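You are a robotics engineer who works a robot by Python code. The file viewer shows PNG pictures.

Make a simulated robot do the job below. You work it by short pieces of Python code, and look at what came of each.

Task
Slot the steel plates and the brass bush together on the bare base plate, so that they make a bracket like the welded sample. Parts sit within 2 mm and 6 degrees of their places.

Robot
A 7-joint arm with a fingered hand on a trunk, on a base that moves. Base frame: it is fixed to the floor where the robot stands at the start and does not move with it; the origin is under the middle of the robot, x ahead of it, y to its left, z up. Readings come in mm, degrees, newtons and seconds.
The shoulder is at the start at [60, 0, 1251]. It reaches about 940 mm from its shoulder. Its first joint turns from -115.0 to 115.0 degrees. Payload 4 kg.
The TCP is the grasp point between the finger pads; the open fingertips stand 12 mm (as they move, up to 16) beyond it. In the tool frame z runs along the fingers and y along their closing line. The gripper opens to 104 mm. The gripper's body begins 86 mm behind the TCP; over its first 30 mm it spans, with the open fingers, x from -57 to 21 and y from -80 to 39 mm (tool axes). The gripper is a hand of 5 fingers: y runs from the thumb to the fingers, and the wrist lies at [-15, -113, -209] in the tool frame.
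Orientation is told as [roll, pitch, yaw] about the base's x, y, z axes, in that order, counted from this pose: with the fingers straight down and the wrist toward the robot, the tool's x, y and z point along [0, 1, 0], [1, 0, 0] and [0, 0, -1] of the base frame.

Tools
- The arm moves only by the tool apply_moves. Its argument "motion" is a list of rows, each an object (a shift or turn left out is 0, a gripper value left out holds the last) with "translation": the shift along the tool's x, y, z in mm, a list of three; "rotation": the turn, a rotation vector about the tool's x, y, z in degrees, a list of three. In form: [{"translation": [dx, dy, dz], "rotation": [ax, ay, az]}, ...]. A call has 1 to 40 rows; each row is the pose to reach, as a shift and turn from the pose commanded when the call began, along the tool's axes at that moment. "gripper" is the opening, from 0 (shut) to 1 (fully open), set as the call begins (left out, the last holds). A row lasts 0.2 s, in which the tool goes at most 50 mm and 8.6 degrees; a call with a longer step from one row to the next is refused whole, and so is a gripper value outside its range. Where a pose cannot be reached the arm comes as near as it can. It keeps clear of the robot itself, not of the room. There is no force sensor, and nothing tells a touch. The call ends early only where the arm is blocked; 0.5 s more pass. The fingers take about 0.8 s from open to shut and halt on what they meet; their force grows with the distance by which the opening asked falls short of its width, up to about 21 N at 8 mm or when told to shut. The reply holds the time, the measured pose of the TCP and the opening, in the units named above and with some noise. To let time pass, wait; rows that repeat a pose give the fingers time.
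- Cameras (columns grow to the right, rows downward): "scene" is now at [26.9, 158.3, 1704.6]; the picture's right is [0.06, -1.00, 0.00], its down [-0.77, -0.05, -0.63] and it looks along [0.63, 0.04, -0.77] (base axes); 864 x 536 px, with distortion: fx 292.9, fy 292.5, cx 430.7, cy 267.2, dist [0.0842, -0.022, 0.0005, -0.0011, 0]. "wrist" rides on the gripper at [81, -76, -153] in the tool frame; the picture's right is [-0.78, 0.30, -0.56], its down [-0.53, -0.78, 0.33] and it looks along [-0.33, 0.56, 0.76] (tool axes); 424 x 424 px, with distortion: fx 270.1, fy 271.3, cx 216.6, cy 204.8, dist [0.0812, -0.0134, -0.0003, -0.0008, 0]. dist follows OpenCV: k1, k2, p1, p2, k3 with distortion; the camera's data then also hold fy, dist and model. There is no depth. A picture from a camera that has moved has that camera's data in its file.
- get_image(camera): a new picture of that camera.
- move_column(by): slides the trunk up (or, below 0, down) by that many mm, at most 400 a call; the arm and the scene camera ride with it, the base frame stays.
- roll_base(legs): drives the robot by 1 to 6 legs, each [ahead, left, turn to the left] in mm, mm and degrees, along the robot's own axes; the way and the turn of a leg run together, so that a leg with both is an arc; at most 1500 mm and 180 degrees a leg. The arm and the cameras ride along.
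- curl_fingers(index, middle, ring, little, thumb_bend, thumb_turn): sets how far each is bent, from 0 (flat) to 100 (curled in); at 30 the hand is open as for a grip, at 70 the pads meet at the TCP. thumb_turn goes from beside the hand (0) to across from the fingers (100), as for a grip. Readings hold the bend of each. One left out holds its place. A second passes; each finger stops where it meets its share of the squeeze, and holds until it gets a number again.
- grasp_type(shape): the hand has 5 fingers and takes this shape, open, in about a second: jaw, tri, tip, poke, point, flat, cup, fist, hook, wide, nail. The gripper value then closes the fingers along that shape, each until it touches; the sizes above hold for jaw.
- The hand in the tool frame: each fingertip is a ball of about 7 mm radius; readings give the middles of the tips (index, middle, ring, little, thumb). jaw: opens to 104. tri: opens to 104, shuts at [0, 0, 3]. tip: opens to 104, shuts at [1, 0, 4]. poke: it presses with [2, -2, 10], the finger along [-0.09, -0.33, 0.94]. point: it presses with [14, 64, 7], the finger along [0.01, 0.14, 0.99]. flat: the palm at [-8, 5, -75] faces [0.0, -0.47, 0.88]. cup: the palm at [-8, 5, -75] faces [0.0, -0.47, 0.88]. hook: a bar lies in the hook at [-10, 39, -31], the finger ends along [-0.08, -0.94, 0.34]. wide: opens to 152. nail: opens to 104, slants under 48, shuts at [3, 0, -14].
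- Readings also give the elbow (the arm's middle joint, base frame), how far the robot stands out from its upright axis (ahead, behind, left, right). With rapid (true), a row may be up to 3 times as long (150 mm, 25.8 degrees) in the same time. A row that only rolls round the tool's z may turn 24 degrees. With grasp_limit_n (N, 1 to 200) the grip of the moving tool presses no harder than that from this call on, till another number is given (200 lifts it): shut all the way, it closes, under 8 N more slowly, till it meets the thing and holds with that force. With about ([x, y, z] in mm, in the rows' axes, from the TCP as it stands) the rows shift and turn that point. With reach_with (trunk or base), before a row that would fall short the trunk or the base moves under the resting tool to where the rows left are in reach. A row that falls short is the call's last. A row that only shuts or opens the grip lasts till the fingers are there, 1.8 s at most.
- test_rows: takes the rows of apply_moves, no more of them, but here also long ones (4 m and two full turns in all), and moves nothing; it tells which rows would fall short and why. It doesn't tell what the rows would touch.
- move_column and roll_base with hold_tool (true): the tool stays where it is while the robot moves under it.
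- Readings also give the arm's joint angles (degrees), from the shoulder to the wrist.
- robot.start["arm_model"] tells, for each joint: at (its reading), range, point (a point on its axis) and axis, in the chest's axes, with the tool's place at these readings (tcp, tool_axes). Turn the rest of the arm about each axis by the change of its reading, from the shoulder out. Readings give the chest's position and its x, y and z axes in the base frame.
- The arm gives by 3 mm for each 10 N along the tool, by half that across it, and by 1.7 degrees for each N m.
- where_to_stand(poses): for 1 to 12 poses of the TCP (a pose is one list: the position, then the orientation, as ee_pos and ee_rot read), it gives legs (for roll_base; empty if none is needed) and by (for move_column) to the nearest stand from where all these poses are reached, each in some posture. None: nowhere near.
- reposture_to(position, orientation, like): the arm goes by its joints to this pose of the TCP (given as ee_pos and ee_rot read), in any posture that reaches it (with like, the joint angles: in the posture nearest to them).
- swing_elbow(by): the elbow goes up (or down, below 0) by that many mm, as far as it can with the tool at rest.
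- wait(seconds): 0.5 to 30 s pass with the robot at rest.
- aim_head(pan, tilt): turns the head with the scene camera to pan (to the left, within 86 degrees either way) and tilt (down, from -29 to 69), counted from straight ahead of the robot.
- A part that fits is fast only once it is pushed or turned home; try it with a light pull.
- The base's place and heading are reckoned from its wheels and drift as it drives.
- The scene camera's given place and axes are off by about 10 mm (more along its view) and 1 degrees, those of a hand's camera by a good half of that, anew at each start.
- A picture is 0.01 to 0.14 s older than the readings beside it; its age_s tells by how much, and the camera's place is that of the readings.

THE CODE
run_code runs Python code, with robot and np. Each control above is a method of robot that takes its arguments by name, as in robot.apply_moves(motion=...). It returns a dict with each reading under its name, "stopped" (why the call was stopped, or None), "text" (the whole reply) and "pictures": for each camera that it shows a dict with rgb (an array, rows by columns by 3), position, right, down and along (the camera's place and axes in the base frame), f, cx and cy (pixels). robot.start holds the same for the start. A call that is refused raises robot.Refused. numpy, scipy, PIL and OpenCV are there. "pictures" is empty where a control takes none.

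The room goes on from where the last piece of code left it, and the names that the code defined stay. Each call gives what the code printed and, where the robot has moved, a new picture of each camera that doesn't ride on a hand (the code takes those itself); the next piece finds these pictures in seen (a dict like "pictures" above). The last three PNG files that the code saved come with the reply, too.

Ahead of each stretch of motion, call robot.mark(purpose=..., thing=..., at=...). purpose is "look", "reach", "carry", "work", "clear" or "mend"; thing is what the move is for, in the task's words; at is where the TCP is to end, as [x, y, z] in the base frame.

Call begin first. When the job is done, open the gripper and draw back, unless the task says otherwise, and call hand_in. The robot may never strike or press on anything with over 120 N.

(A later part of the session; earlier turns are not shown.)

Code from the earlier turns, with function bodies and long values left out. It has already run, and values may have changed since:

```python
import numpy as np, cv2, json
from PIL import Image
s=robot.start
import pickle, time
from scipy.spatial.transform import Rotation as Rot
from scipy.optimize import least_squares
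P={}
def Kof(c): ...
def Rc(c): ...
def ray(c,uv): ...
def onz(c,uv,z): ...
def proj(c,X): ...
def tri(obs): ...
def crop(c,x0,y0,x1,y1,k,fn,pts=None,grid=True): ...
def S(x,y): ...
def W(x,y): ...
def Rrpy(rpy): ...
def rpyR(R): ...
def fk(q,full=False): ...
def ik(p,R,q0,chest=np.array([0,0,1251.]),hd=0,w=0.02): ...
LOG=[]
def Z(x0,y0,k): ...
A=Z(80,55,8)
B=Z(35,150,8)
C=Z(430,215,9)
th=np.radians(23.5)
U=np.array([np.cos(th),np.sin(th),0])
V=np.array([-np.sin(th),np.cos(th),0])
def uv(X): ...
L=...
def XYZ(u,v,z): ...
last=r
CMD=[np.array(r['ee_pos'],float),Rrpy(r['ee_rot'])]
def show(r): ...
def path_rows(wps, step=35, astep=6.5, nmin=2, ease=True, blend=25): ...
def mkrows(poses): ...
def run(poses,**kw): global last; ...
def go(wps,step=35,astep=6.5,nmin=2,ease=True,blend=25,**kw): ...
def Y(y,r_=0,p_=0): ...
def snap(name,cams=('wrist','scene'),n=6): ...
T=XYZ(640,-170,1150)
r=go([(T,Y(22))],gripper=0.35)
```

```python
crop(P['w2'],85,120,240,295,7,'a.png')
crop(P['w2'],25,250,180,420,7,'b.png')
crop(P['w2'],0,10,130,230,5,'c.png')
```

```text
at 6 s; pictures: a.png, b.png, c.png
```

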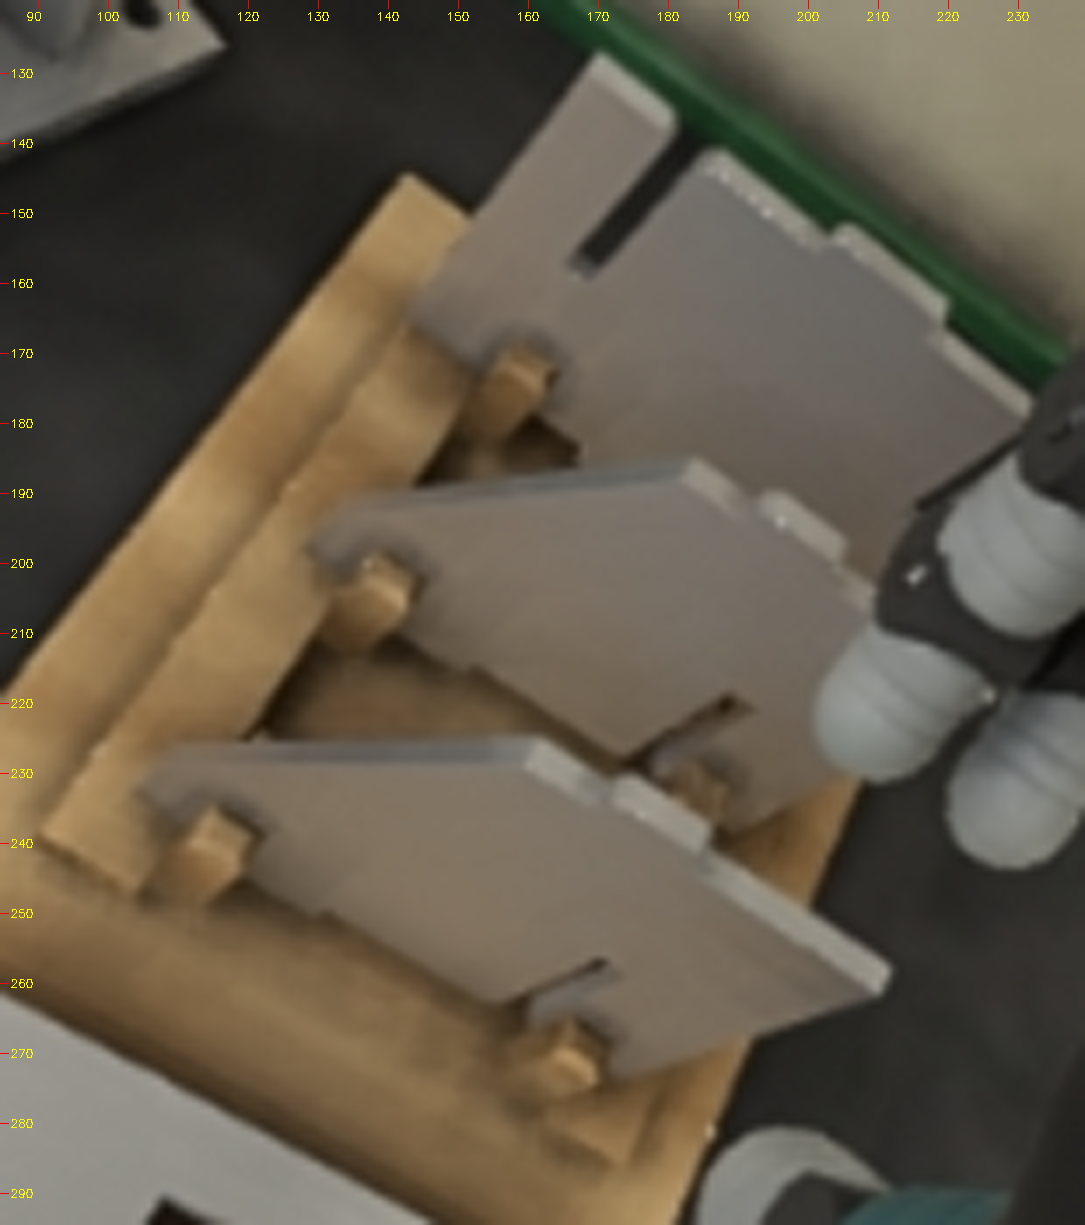

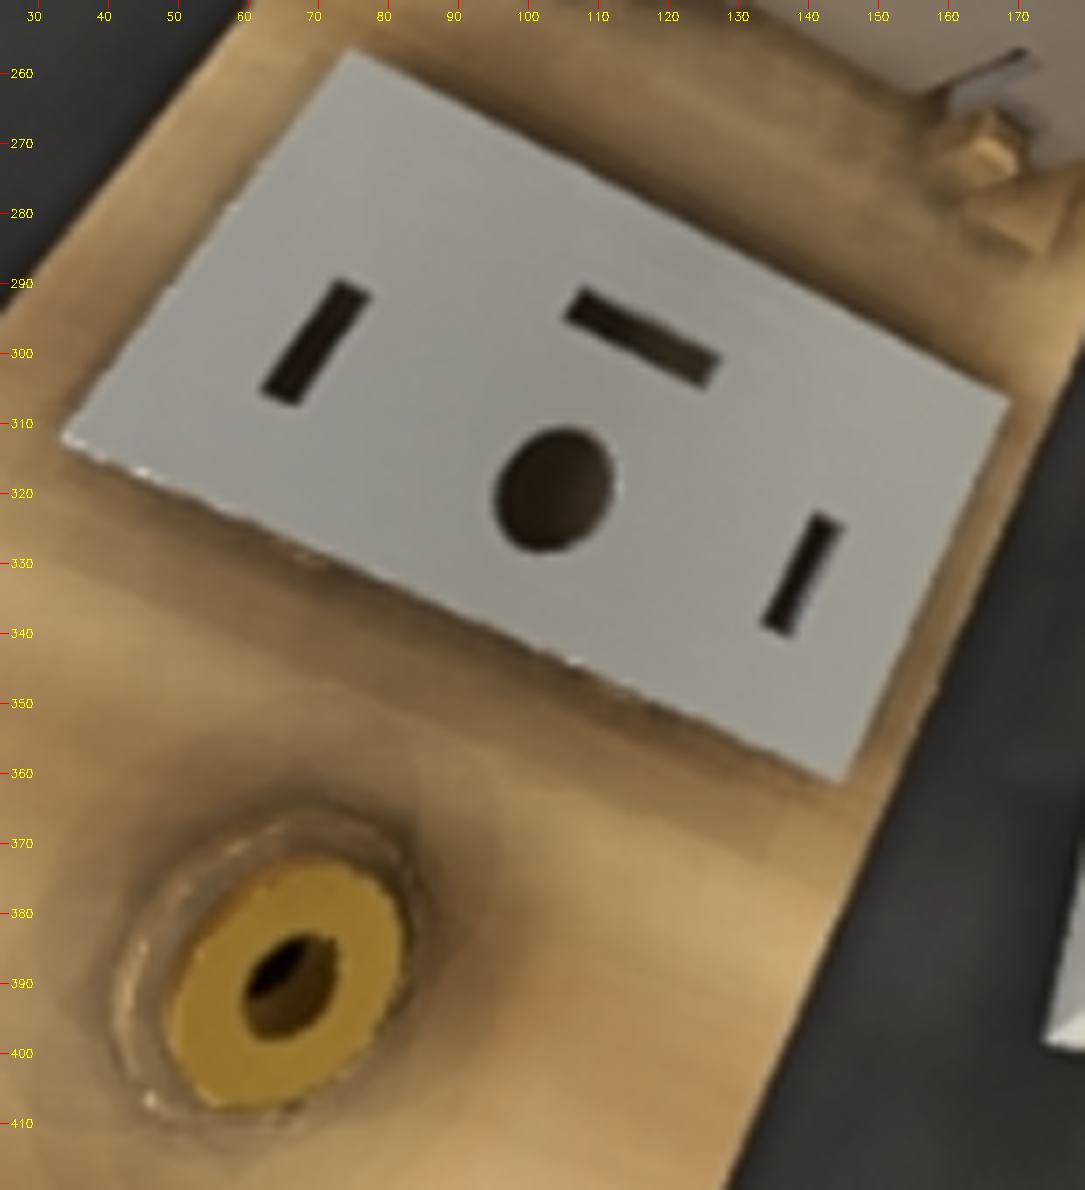

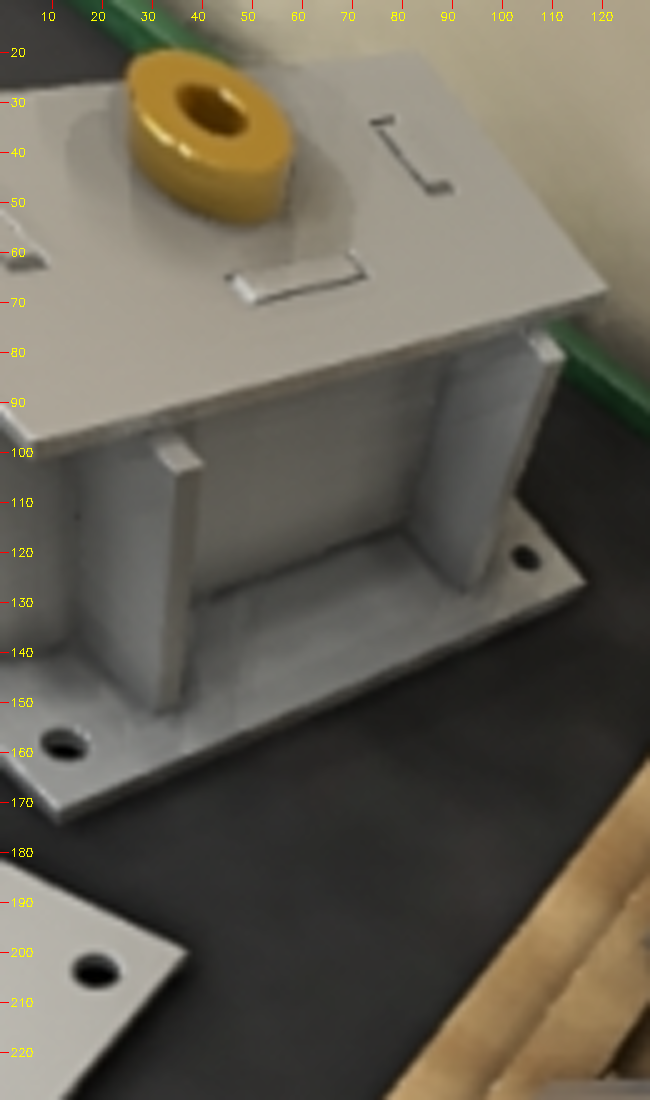

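```python
A2=Z(85,120,7);B2=Z(25,250,7);C2=Z(0,10,5);S0=Z(360,200,9)
OB={}
def add(n,**kw):
    OB.setdefault(n,{}).update(kw)
for n,a,b in L: add(n,w1=a,s1=b)
add('web TL',w2=A2(590,66),s0=S0(586,113));add('web slotL bot',w2=A2(578,273));add('web tab L',w2=A2(838,235));add('web BL',w2=A2(405,318))
add('web TR',s0=S0(892,60))
add('g1 TL',w2=A2(683,472));add('g2 TR',w2=A2(884,987),s0=S0(976,260));add('g2 TL',w2=A2(524,755));add('g2 BL',w2=A2(137,797));add('g2 BR',w2=A2(618,1083));add('g2 slot top',w2=A2(607,972))
add('top BL',w2=B2(349,46),s0=S0(708,566));add('top BR',w2=B2(1012,402),s0=S0(1016,495));add('top FR',w2=B2(842,784),s0=S0(1079,606));add('top FL',w2=B2(60,437),s0=S0(756,690))
add('top hole',w2=B2(554,490),s0=S0(900,612));add('top sL',w2=B2(316,343),s0=S0(790,630));add('top sR',w2=B2(803,575),s0=S0(1004,579));add('top sB',w2=B2(643,338),s0=S0(879,565));add('bush',w2=B2(290,986),s0=S0(966,722))
add('base BR',w2=C2(189,953),s0=S0(501,558));add('base holeBR',w2=C2(96,971),s0=S0(488,590))
add('smp hole1',w2=C2(64,745),w1=W(42,178),s1=C(375,495),s0=S0(369,530));add('smp hole2',w2=C2(526,558),w1=W(182,138),s1=C(465,267),s0=S0(400,301))
add('board BL',w2=A2(408,172),w1=A(348,281),s1=C(603,259),s0=S0(524,259))
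def corr(c,m,d=None):
    o=dict(c);R=Rc(c);p=np.array(c['position'],float)+R@m[:3];R=R@Rot.from_rotvec(np.radians(m[3:6])).as_matrix()
    if d is not None: p=p+d[:3];R=Rot.from_rotvec(np.radians(d[3:6])).as_matrix()@R
    o['position']=p;o['right'],o['down'],o['along']=R.T;return o
def BA(OB,views,loose={'s0':5}):
    names=list(OB);X0=np.array([tri([(P[v],OB[n][v]) for v in OB[n]])[0] for n in names])
    def un(x): return x[:6],x[6:12],x[12:12+6*len(views)].reshape(-1,6),x[12+6*len(views):].reshape(-1,3)
    def f(x):
        mw,ms,dv,X=un(x);res=[mw/[5,5,5,.6,.6,.6],ms/[8,8,14,1,1,1]]
        for i,v in enumerate(views):
            k=loose.get(v,1);res.append(dv[i]/np.array([.6*k,.6*k,.6,.1,.1,.1*k]))
            c=corr(P[v],mw if v[0]=='w' else ms,dv[i]);idx=[j for j,n in enumerate(names) if v in OB[n]]
            res.append(((proj(c,X[idx])-np.array([OB[names[j]][v] for j in idx]))/.4).ravel())
        z=X[[names.index(n) for n in ['top BL','top BR','top FR','top FL','top hole','top sL','top sR','top sB']],2];res.append((z-z.mean())/.3)
        return np.concatenate(res)
    o=least_squares(f,np.r_[np.zeros(12+6*len(views)),X0.ravel()],loss='soft_l1')
    mw,ms,dv,X=un(o.x);print('cost',o.cost,'mw',mw,'ms',ms);print(dv)
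    cov=np.linalg.inv(o.jac.T@o.jac);sd=un(np.sqrt(np.diag(cov)));print('sd',sd[0],sd[1])
    for n,x,e in zip(names,X,sd[3]): print(n,uv(x),e)
    return mw,ms,dict(zip(names,X))
mw,ms,XX=BA(OB,['s0','s1','w1','w2'])
```

```text
cost 17.44584083852034 mw [ 0.05  0.    0.03  0.32 -0.14 -0.32] ms [ 2.12  0.33 -0.75 -0.31  0.53  0.2 ]
[[-0.71 -0.19  0.02 -0.02  0.01  0.37]
 [ 0.03  0.01 -0.02  0.02 -0.   -0.02]
 [-0.1   0.04 -0.1   0.03 -0.02  0.01]
 [ 0.11 -0.04  0.1  -0.03  0.02  0.  ]]
sd [4.42 4.39 4.69 0.37 0.38 0.37] [5.54 5.83 5.84 0.38 0.38 0.41]
web TL [ 790.93 -107.37 1067.12] [6.1  5.25 6.01]
web TR [ 784.02 -226.64 1067.68] [7.42 5.39 6.9 ]
web slotL bot [ 789.83 -127.56 1021.03] [6.4  5.31 6.53]
web tab L [ 790.2  -155.95 1070.32] [6.18 5.23 6.03]
web BL [ 790.01 -108.53  977.38] [6.54 5.43 7.01]
g1 TR [ 730.02 -214.   1067.33] [6.78 5.19 6.78]
g1 TL [ 732.93 -149.56 1067.6 ] [5.72 5.04 5.85]
g2 TR [ 673.57 -209.53 1070.02] [5.45 4.99 5.49]
g2 TL [ 678.34 -146.53 1067.45] [5.33 4.89 5.54]
g2 BR [ 672.41 -209.64  980.38] [5.86 5.11 5.97]
g2 BL [ 677.99 -111.73  982.19] [5.58 5.   6.  ]
g2 slot top [ 674.36 -185.32 1020.95] [5.62 5.01 5.83]
top BL [641.32 -98.79 985.06] [5.37 4.9  5.43]
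top BR [ 634.4  -218.49  985.05] [5.74 5.05 5.43]
top FR [ 576.85 -215.01  985.1 ] [5.54 4.96 5.43]
top FL [583.89 -95.69 985.07] [5.22 4.78 5.43]
top hole [ 597.97 -155.93  985.07] [5.4  4.86 5.43]
top sL [ 604.14 -116.72  985.07] [5.31 4.83 5.43]
top sR [ 599.68 -196.36  985.08] [5.54 4.94 5.43]
top sB [ 620.87 -157.55  985.06] [5.47 4.91 5.43]
bush [ 539.17 -152.89  996.37] [5.26 4.76 5.39]
base BR [682.29 -36.65 968.56] [5.47 5.02 5.89]
base holeBR [669.83 -26.38 969.53] [5.4  4.98 5.84]
board FR [ 501.61 -226.23  965.83] [5.67 4.93 6.44]
smp hole1 [710.     6.13 969.91] [5.5  5.15 5.96]
smp hole2 [820.59 -38.14 971.25] [6.39 5.66 6.63]
board BL [830.93 -94.21 964.7 ] [6.8  5.64 6.9 ]
at 6 s; pictures: none, as the robot has not moved
```

```python
T=XYZ(765,-163,1112)
robot.mark(purpose='reach',thing='steel web plate in the rack',at=T.tolist())
r=go([(T,Y(20.2))])
snap('3')
crop(P['w3'],0,0,424,424,2,'b.png')
crop(P['w3'],90,170,270,370,6,'a.png')
```

```text
t 7.0 stop None uvz [ 764.1  -163.44 1113.9 ] rot [-0.1, 0.1, 20.3] w 36.8 | cmd [ 765. -163. 1112.] [ 0.   0.  20.2] q [12.9, 40.7, -2.0, 82.5, 26.2, 22.7, -35.4]
at 7 s; pictures: scene, b.png, a.png
```

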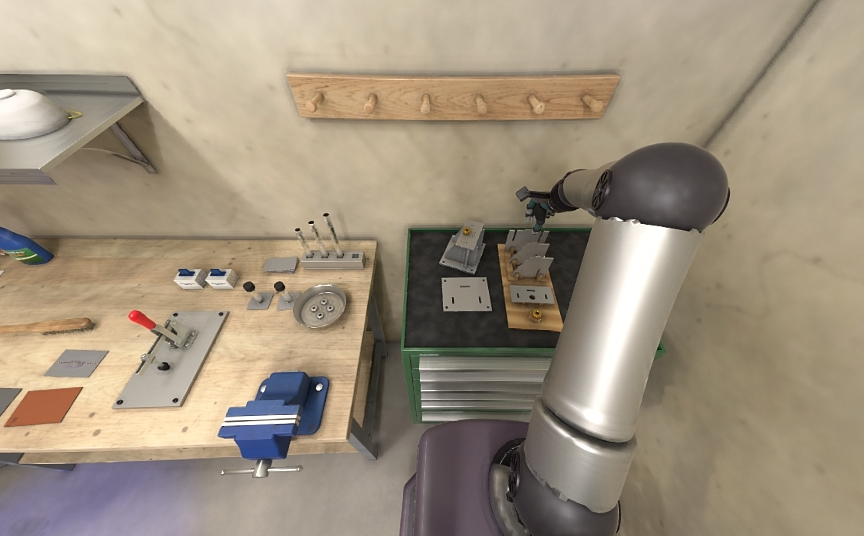

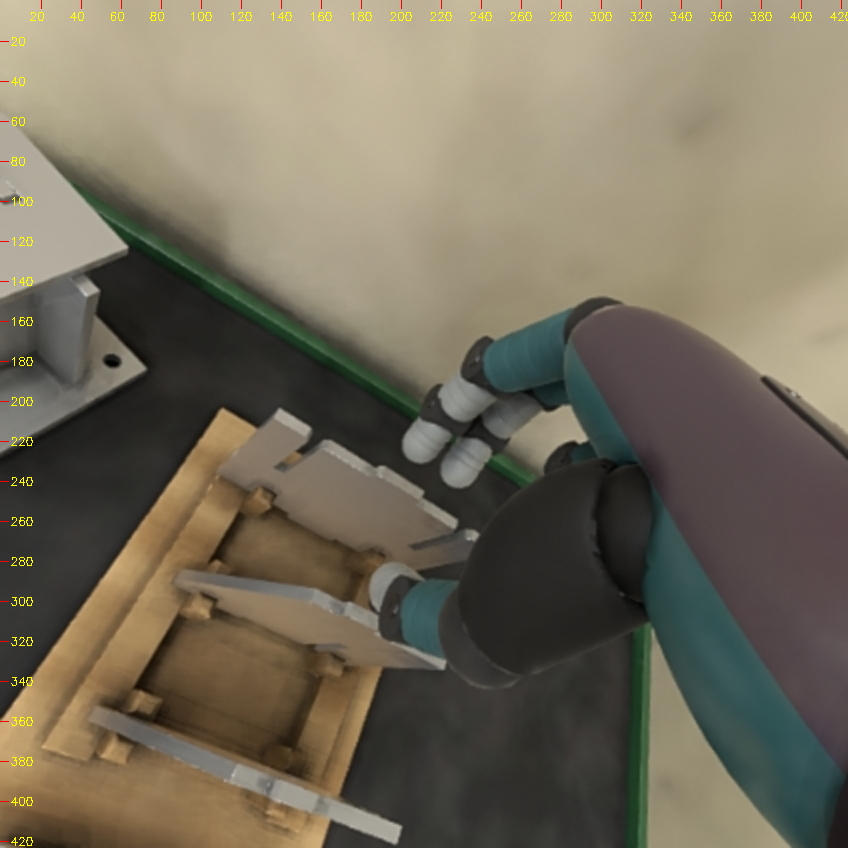

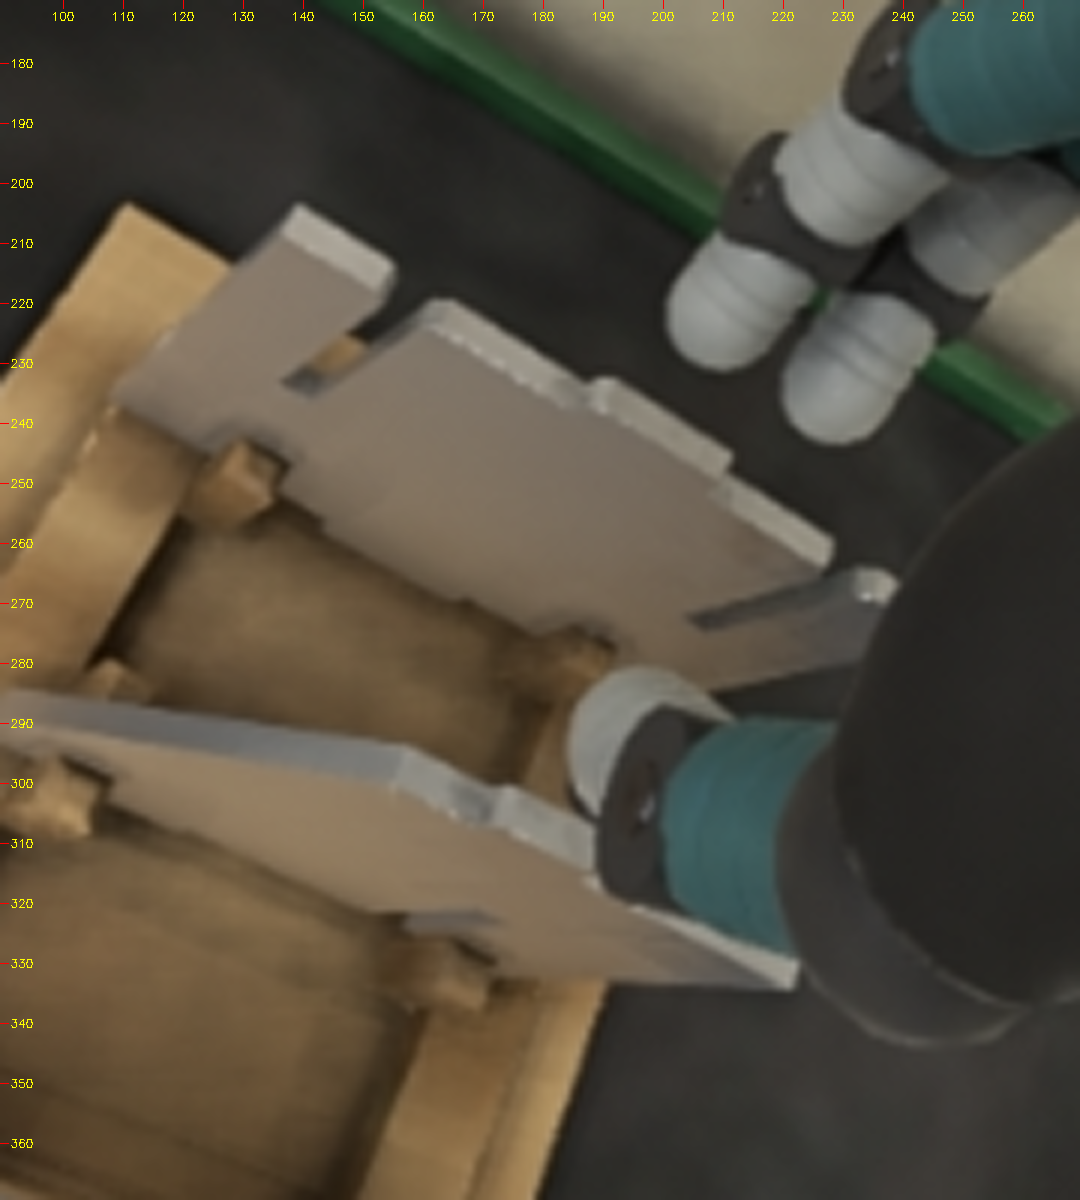

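```python
A3=Z(90,170,6)
add('web TL',w3=A3(283,231));add('web slotL bot',w3=A3(292,389));add('web tab L',w3=A3(590,397));add('web BL',w3=A3(112,400));add('board BL',w3=A3(127,202));add('g1 TL',w3=A3(390,782));add('g1 TR',w3=A3(793,989))
add('g2 TR',w3=W(397,842));add('g2 TL',w3=W(231,780));add('smp hole2',w3=W(112,360.5))
mw,ms,XX=BA(OB,['s0','s1','w1','w2','w3'])
ims=[]
for v in ['w1','w3']:
    c=corr(P[v],mw);rd=P[v]['rd'] if v!='w1' else {'ee_pos':[554.0,-16.5,1226.0],'ee_rot':[0,.1,20.1],'fingertips':s['fingertips']}
    Rt=Rrpy(rd['ee_rot']);pts=[]
    print('mount',Rt.T@(P[v]['position']-rd['ee_pos']),Rt.T@Rc(P[v]))
    for ft in np.array(rd['fingertips'])[[0,1,4]]:
        X=np.array(rd['ee_pos'])+Rt@ft;d=X-c['position'];d/=np.linalg.norm(d);a=np.cross(d,[0,0,1]);a/=np.linalg.norm(a);b=np.cross(d,a)
        pts+=list(proj(c,[X+7*(np.cos(t)*a+np.sin(t)*b) for t in np.linspace(0,6.28,17)]+[X]))
    ims.append(crop(P[v],150,160,280,380,5,None,pts))
Image.fromarray(np.hstack(ims)).save('a.png')
```

```text
cost 22.046237798904706 mw [-0.26  0.14  0.27  0.   -0.26 -0.39] ms [ 2.46 -0.92 -1.71 -0.57  0.5   0.22]
[[-0.44 -0.57  0.02 -0.03  0.01  0.35]
 [ 0.02  0.02 -0.01  0.03  0.   -0.02]
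 [-0.13  0.04  0.    0.03 -0.03  0.01]
 [ 0.14 -0.06 -0.5  -0.02  0.04 -0.  ]
 [-0.01  0.03  0.48 -0.01 -0.01  0.  ]]
sd [4.38 4.3  4.63 0.27 0.34 0.32] [5.47 5.82 5.42 0.36 0.34 0.36]
web TL [ 789.12 -107.83 1064.92] [4.71 4.53 5.32]
web TR [ 782.84 -227.25 1064.69] [6.44 4.7  6.52]
web slotL bot [ 788.76 -127.69 1017.41] [4.83 4.59 5.47]
web tab L [ 787.97 -156.04 1068.23] [4.74 4.56 5.28]
web BL [ 789.53 -108.94  972.82] [4.91 4.65 5.6 ]
g1 TR [ 727.58 -214.09 1065.71] [4.72 4.58 5.13]
g1 TL [ 731.3  -149.85 1065.44] [4.64 4.51 5.1 ]
g2 TR [ 673.13 -210.59 1066.12] [4.69 4.51 5.03]
g2 TL [ 676.86 -147.09 1065.69] [4.61 4.46 4.98]
g2 BR [ 670.42 -210.08  978.03] [5.05 4.62 5.63]
g2 BL [ 676.21 -111.98  979.66] [4.88 4.57 5.61]
g2 slot top [ 672.68 -185.72 1018.59] [4.93 4.54 5.54]
top BL [639.38 -98.97 983.02] [4.76 4.55 5.09]
top BR [ 632.31 -218.84  983.01] [5.   4.62 5.09]
top FR [ 574.71 -215.4   983.08] [4.9  4.61 5.09]
top FL [581.92 -95.77 983.04] [4.72 4.52 5.08]
top hole [ 595.94 -156.17  983.04] [4.81 4.55 5.08]
top sL [ 602.17 -116.88  983.04] [4.75 4.53 5.08]
top sR [ 597.6  -196.7   983.05] [4.89 4.59 5.09]
top sB [ 618.86 -157.8   983.02] [4.83 4.55 5.09]
bush [ 537.06 -153.04  994.75] [4.76 4.53 5.09]
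base BR [680.51 -36.74 966.  ] [4.8  4.6  5.45]
base holeBR [668.04 -26.43 967.05] [4.77 4.59 5.41]
board FR [ 499.21 -226.48  964.38] [5.11 4.69 6.18]
smp hole1 [708.35   6.11 967.19] [4.79 4.65 5.51]
smp hole2 [821.54 -38.03 965.43] [4.94 4.74 5.73]
board BL [828.64 -94.76 962.13] [5.05 4.72 5.79]
mount [  81.22  -75.86 -153.07] [[-0.78 -0.53 -0.33]
 [ 0.3  -0.78  0.56]
 [-0.56  0.33  0.76]]
mount [  80.44  -77.78 -153.61] [[-0.78 -0.54 -0.33]
 [ 0.3  -0.78  0.56]
 [-0.56  0.33  0.76]]
at 7 s; pictures: a.png
```

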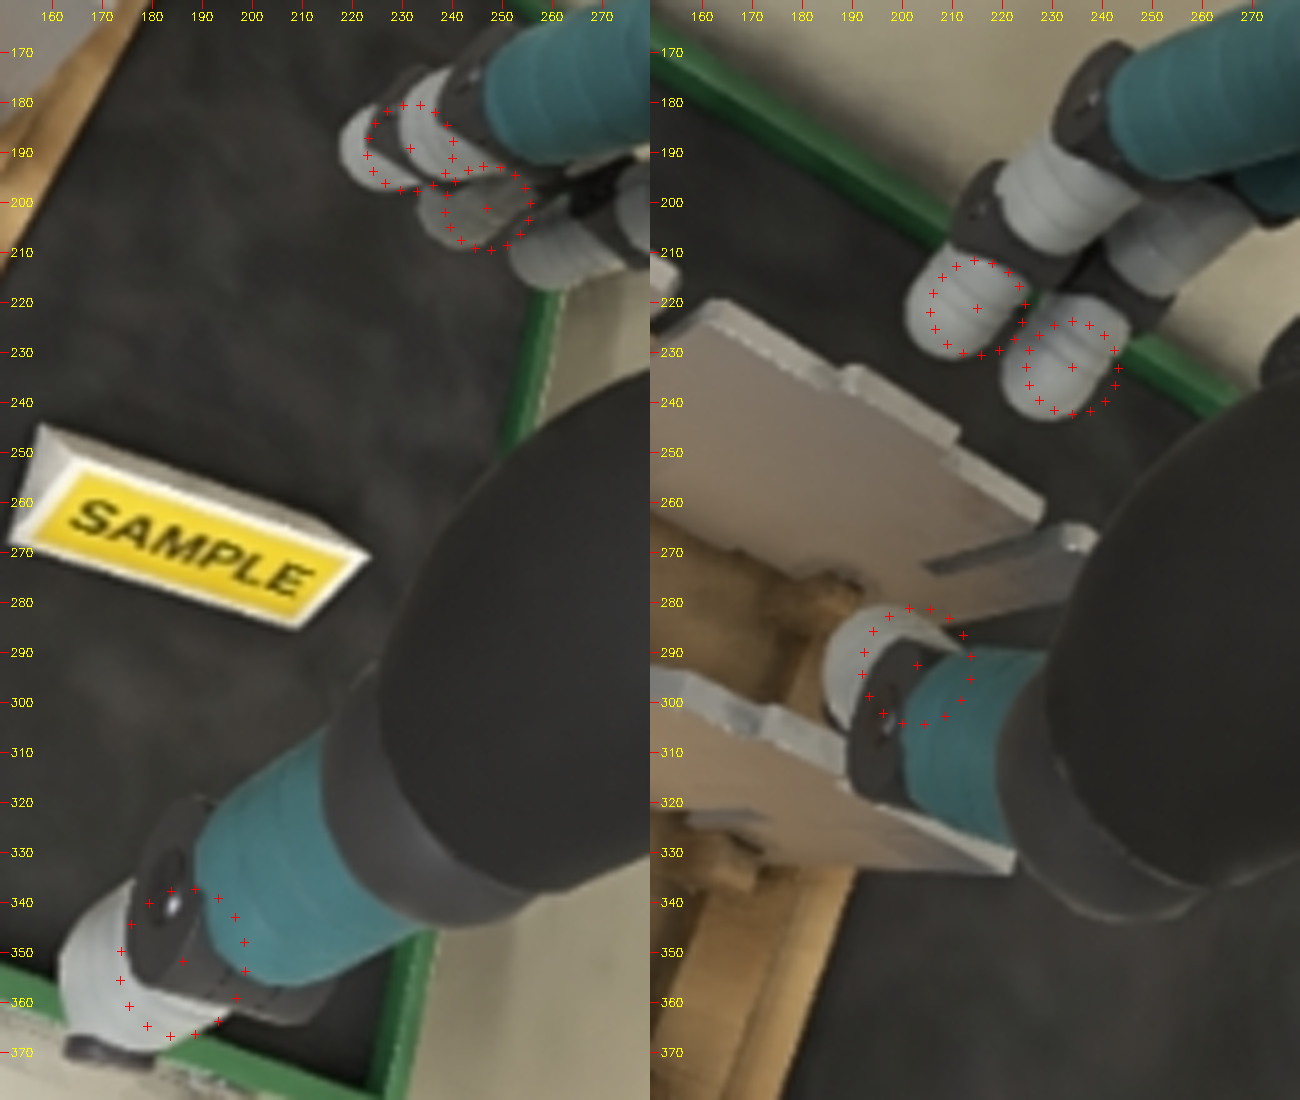

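```python
for v in ['w2','w3']:
    p_,R_=P[v]['cmd'];print(R_.T@(P[v]['position']-p_), R_.T@(np.array(P[v]['rd']['ee_pos'])-p_), np.degrees(Rot.from_matrix(R_.T@Rc(P[v])).as_rotvec()))
print(P['s1']['position'],P['s2']['position'],P['s3']['position'],[np.degrees(Rot.from_matrix(Rc(P['s1']).T@Rc(P[v])).as_rotvec()) for v in('s2','s3')])
src='''
import numpy as np, cv2
from scipy.ndimage import map_coordinates, gaussian_filter
def rect(cx,cy,a,b): return np.array([[cx-a/2,cy-b/2],[cx+a/2,cy-b/2],[cx+a/2,cy+b/2],[cx-a/2,cy+b/2]])
def circ(cx,cy,r,n=20):
    t=np.arange(n)*2*np.pi/n; r=r*(1+(np.pi/n)**2/3); return np.c_[cx+r*np.cos(t),cy+r*np.sin(t)]
def shape(kind,g):
    # returns loops (2D), axis map, extrusion range
    t=g['t'];H=g['H'];d=g['d'];sw=g['sw']/2;c=g['ch'];th=g['th'];bd=g['bd'];cs=g['cs']
    if kind=='web':
        w=g['Ww']/2;a=g['wtt']/2;b=g['wbt']/2;hs=g['whs']
        h=[(b-c,-bd),(b,-bd+c),(b,0),(w,0),(w,H),(d+sw+cs,H),(d+sw,H-cs),(d+sw,hs),(d-sw,hs),(d-sw,H-cs),(d-sw-cs,H),(a,H),(a,H+th-c),(a-c,H+th)]
        return [np.array(h+[(-y,z) for y,z in h[::-1]])],'x',(-t/2,t/2)
    if kind=='gus':
        a=g['gtt']/2;b=g['gbt']/2;yt=g['gty'];yb=g['gby'];hs=g['ghs'];F=g['gF'];Bk=-g['gB']
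        return [np.array([(Bk,0),(-sw-cs,0),(-sw,cs),(-sw,hs),(sw,hs),(sw,cs),(sw+cs,0),(yb-b,0),(yb-b,-bd+c),(yb-b+c,-bd),(yb+b-c,-bd),(yb+b,-bd+c),(yb+b,0),(F,0),(F,g['gh']),(g['gT'],H),(yt+a,H),(yt+a,H+th-c),(yt+a-c,H+th),(yt-a+c,H+th),(yt-a,H+th-c),(yt-a,H),(Bk,H)])],'x',(-t/2,t/2)
    if kind=='top': # origin: web slot centre, on the upper face; x to the rear
        return [rect(g['tcx'],0,g['tD'],g['tW']),rect(0,0,g['tsw'],g['tsl']),rect(-g['tgy'],d,g['tgl'],g['tsw']),rect(-g['tgy'],-d,g['tgl'],g['tsw']),circ(-g['thx'],g['thy'],g['thr'])],'z',(-g['tt'],0)
    if kind=='base':
        L=[rect(g['bcx'],0,g['bD'],g['bW']),rect(0,0,g['bsw'],g['bsl']),rect(-g['bgy'],d,g['bgl'],g['bsw']),rect(-g['bgy'],-d,g['bgl'],g['bsw'])]
        for i in(-1,1):
            for j in(-1,1): L.append(circ(g['bcx']+i*(g['bD']/2-g['bhi']),j*(g['bW']/2-g['bhi']),g['bhr'],12))
        return L,'z',(-g['bt'],0)
    if kind=='bush': # origin on the upper face
        return [circ(0,0,g['uR'],28),circ(0,0,g['ur'],16)],'z',(-g['uh'],0)
def to3(q,ax,e):
    e=np.full(len(q),e); return np.c_[e,q] if ax=='x' else np.c_[q,e]
def edges(kind,g):
    L,ax,(e0,e1)=shape(kind,g);A=[];Bq=[];tag=[]
    for li,l in enumerate(L):
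        n=np.roll(l,-1,0);rnd=(ax=='z' and len(l)>4)
        for fi,e in enumerate((e0,e1)):
            A.append(to3(l,ax,e));Bq.append(to3(n,ax,e));tag+=[(li,fi,i,rnd) for i in range(len(l))]
        if not rnd: A.append(to3(l,ax,e0));Bq.append(to3(l,ax,e1));tag+=[(li,2,i,rnd) for i in range(len(l))]
    return np.vstack(A),np.vstack(Bq),np.array(tag,int)
def solid(kind,g):
    L,ax,rg=shape(kind,g);lo=L[0].min(0)-2;k=10;sz=((L[0].max(0)+2-lo)*k).astype(int)
    m=np.zeros((sz[1],sz[0]),np.uint8)
    for i,l in enumerate(L): cv2.fillPoly(m,[((l-lo)*k*16).round().astype(np.int32)],int(i==0),shift=4)
    return cv2.erode(m,np.ones((3,3),np.uint8)),lo,k,ax,rg
def occl(sol,Xl,Cl):
    m,lo,k,ax,(e0,e1)=sol;i=0 if ax=='x' else 2;j=[1,2] if ax=='x' else [0,1]
    D=Cl-Xl;Ln=np.linalg.norm(D,axis=1);D=D/Ln[:,None];di=np.where(abs(D[:,i])<1e-6,1e-6,D[:,i])
    a=(e0+.05-Xl[:,i])/di;b=(e1-.05-Xl[:,i])/di;t0=np.maximum(np.minimum(a,b),.3);t1=np.minimum(np.minimum(np.maximum(a,b),Ln),t0+160)
    out=np.zeros(len(Xl),bool)
    for f in np.linspace(0,1,14)**1.5:
        q=((Xl+D*(t0+(t1-t0)*f)[:,None])[:,j]-lo)*k;q=q.round().astype(int)
        ok=(t1>t0)&(q[:,0]>=0)&(q[:,1]>=0)&(q[:,0]<m.shape[1])&(q[:,1]<m.shape[0])
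        out[ok]|=m[q[ok,1],q[ok,0]]>0
    return out
'''
exec(src)
G=dict(t=5,H=90,d=40,sw=6,ch=1.5,cs=1.5,th=4.5,bd=6,Ww=120,wtt=24,wbt=30,whs=44,gtt=16,gbt=24,gty=19,gby=50,ghs=44,gF=74,gB=25,gh=13,gT=38,
 tcx=-8.5,tD=57.5,tW=120,tsw=6,tsl=25,tgy=19,tgl=17,thx=23,thy=0,thr=7.5,tt=5,
 bcx=-25,bD=120,bW=140,bsw=6,bsl=31,bgy=50,bgl=25,bhi=11,bhr=3.5,bt=8,uR=13,ur=5,uh=8)
def setpose(n,p,yaw,r_=0,p_=0):
    for k,x in zip(['x','y','z','rx','ry','rz'],list(p)+[r_,p_,yaw]): G[n+'.'+k]=float(x)
def pose(n,g=None):
    g=g or G
    return np.array([g[n+'.x'],g[n+'.y'],g[n+'.z']]),Rot.from_euler('xyz',[g[n+'.rx'],g[n+'.ry'],g[n+'.rz']],degrees=True).as_matrix()
KIND={}
def part(n,kind,p,yaw,r_=0,p_=0): KIND[n]=kind;setpose(n,p,yaw,r_,p_)
part('web0','web',XYZ(788.5,-167.7,975),20.3);part('ga0','gus',XYZ(731.6,-189.2,975.5),20.3);part('gb0','gus',XYZ(677,-185.8,975.5),20.3)
part('top0','top',XYZ(618.9,-157.8,983),20.2)
cs1=corr(P['s1'],ms)
bp=onz(cs1,[C(315,642),C(206,762),C(449,761),C(103,559),C(505,557),C(559,855),C(118,864)],966.5);print(uv(bp))
part('base','base',bp[0],23.7);part('bush0','bush',XYZ(537,-153,994.7),20)
for i in range(6): G['mw%d'%i]=mw[i];G['ms%d'%i]=ms[i]
VIEW={}
def addview(v,parts,mask=None):
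    VIEW[v]=dict(parts=parts,mask=mask)
    for i in range(6): G.setdefault(v+'_%d'%i,0.)
def cam(v,g=None):
    g=g or G
    return corr(P[v],np.array([g['m'+v[0]+str(i)] for i in range(6)]),np.array([g.get(v+'_%d'%i,0) for i in range(6)]))
def samples(v,sp=1.3):
    c=cam(v);ps=VIEW[v]['parts'];sols={n:solid(KIND[n],G) for n in ps};out={};h,w=c['rgb'].shape[:2]
    for n in ps:
        a,b,tag=edges(KIND[n],G);p,R=pose(n);Aw=a@R.T+p;Bw=b@R.T+p
        l=np.linalg.norm(proj(c,Aw)-proj(c,Bw),axis=1);I=[];Fr=[]
        for i in range(len(a)):
            if tag[i,3]: f=[.5] if l[i]<3 else [.25,.75]
            elif l[i]<3.2 or l[i]>900: continue
            else:
                m=max(1,int((l[i]-3)/sp));f=(1.5+(np.arange(m)+.5)/m*(l[i]-3))/l[i]
            I+=[i]*len(f);Fr+=list(f)
        I=np.array(I,int);Fr=np.array(Fr);X=Aw[I]+(Bw[I]-Aw[I])*Fr[:,None]
        Xc=(X-c['position'])@Rc(c);ok=(Xc[:,2]>20)&(np.hypot(Xc[:,0],Xc[:,1])<1.5*Xc[:,2])
        for m in ps:
            pm,Rm=pose(m);ok&=~occl(sols[m],(X-pm)@Rm,(c['position']-pm)@Rm)
        q=proj(c,X);ok&=(q[:,0]>3)&(q[:,1]>3)&(q[:,0]<w-4)&(q[:,1]<h-4)
        if VIEW[v]['mask'] is not None:
            qi=np.clip(q.round().astype(int),0,[w-1,h-1]);ok&=VIEW[v]['mask'][qi[:,1],qi[:,0]]==0
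        dd=Bw[I]-Aw[I];dd/=np.linalg.norm(dd,axis=1)[:,None];tn=proj(c,X+dd*.1)-q;tn/=np.linalg.norm(tn,axis=1)[:,None]+1e-12
        out[n]=dict(I=I[ok],F=Fr[ok],q=q[ok],n=np.c_[-tn[ok,1],tn[ok,0]],tag=tag[I[ok]])
    return out
def overlay(v,box,k,fn=None,meas=None):
    x0,y0,x1,y1=box;a=crop(P[v],x0,y0,x1,y1,k,None)
    for n,o in (meas or samples(v)).items():
        for j,q in enumerate(o['q']):
            cv2.circle(a,(int((q[0]-x0+.5)*k*4),int((q[1]-y0+.5)*k*4)),4,(255,0,0),-1,cv2.LINE_AA,2)
    if fn: Image.fromarray(a).save(fn)
    return a
def pmask(polys,shape_=(424,424)):
    m=np.zeros(shape_,np.uint8)
    for p in polys: cv2.fillPoly(m,[np.array(p).round().astype(np.int32)],1)
    return m
HAND=[(217,343),(217,300),(229,270),(255,240),(283,228),(280,150),(310,145),(424,190),(424,424),(300,424),(300,343)]
m35=pmask([HAND,[(182,280),(205,278),(225,288),(225,332),(190,322),(182,300)],[(198,215),(210,188),(240,165),(290,150),(290,215),(250,222),(238,246),(218,244),(198,230)]])
allp=['web0','ga0','gb0','top0','bush0','base']
addview('w1',allp);addview('w2',allp,m35);addview('w3',['web0','ga0','gb0'],m35);addview('s1',allp);addview('s0',allp)
overlay('w3',(30,190,250,424),5,'a.png');overlay('w2',(0,120,240,424),4,'b.png');overlay('s1',(430,215,570,335),9,'c.png');
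```

```text
[  79.47  -76.83 -156.  ] [-1.54  0.34 -1.8 ] [-38.37  38.74 143.69]
[  80.08  -78.53 -155.5 ] [-0.49 -0.87 -1.9 ] [-38.58  38.52 143.47]
[  58.3  183.7 1704.6] [  59.2  184.  1704.5] [  60.2  184.6 1704.5] [array([-0.02, -0.  , -0.  ]), array([-0.06, -0.  , -0.01])]
[[644.67  32.18 966.5 ]
 [596.42  72.01 966.5 ]
 [596.74  -8.19 966.5 ]
 [680.29 103.67 966.5 ]
 [680.9  -37.12 966.5 ]
 [561.24 -39.41 966.5 ]
 [557.98 102.31 966.5 ]]
at 7 s; pictures: a.png, b.png, c.png
```

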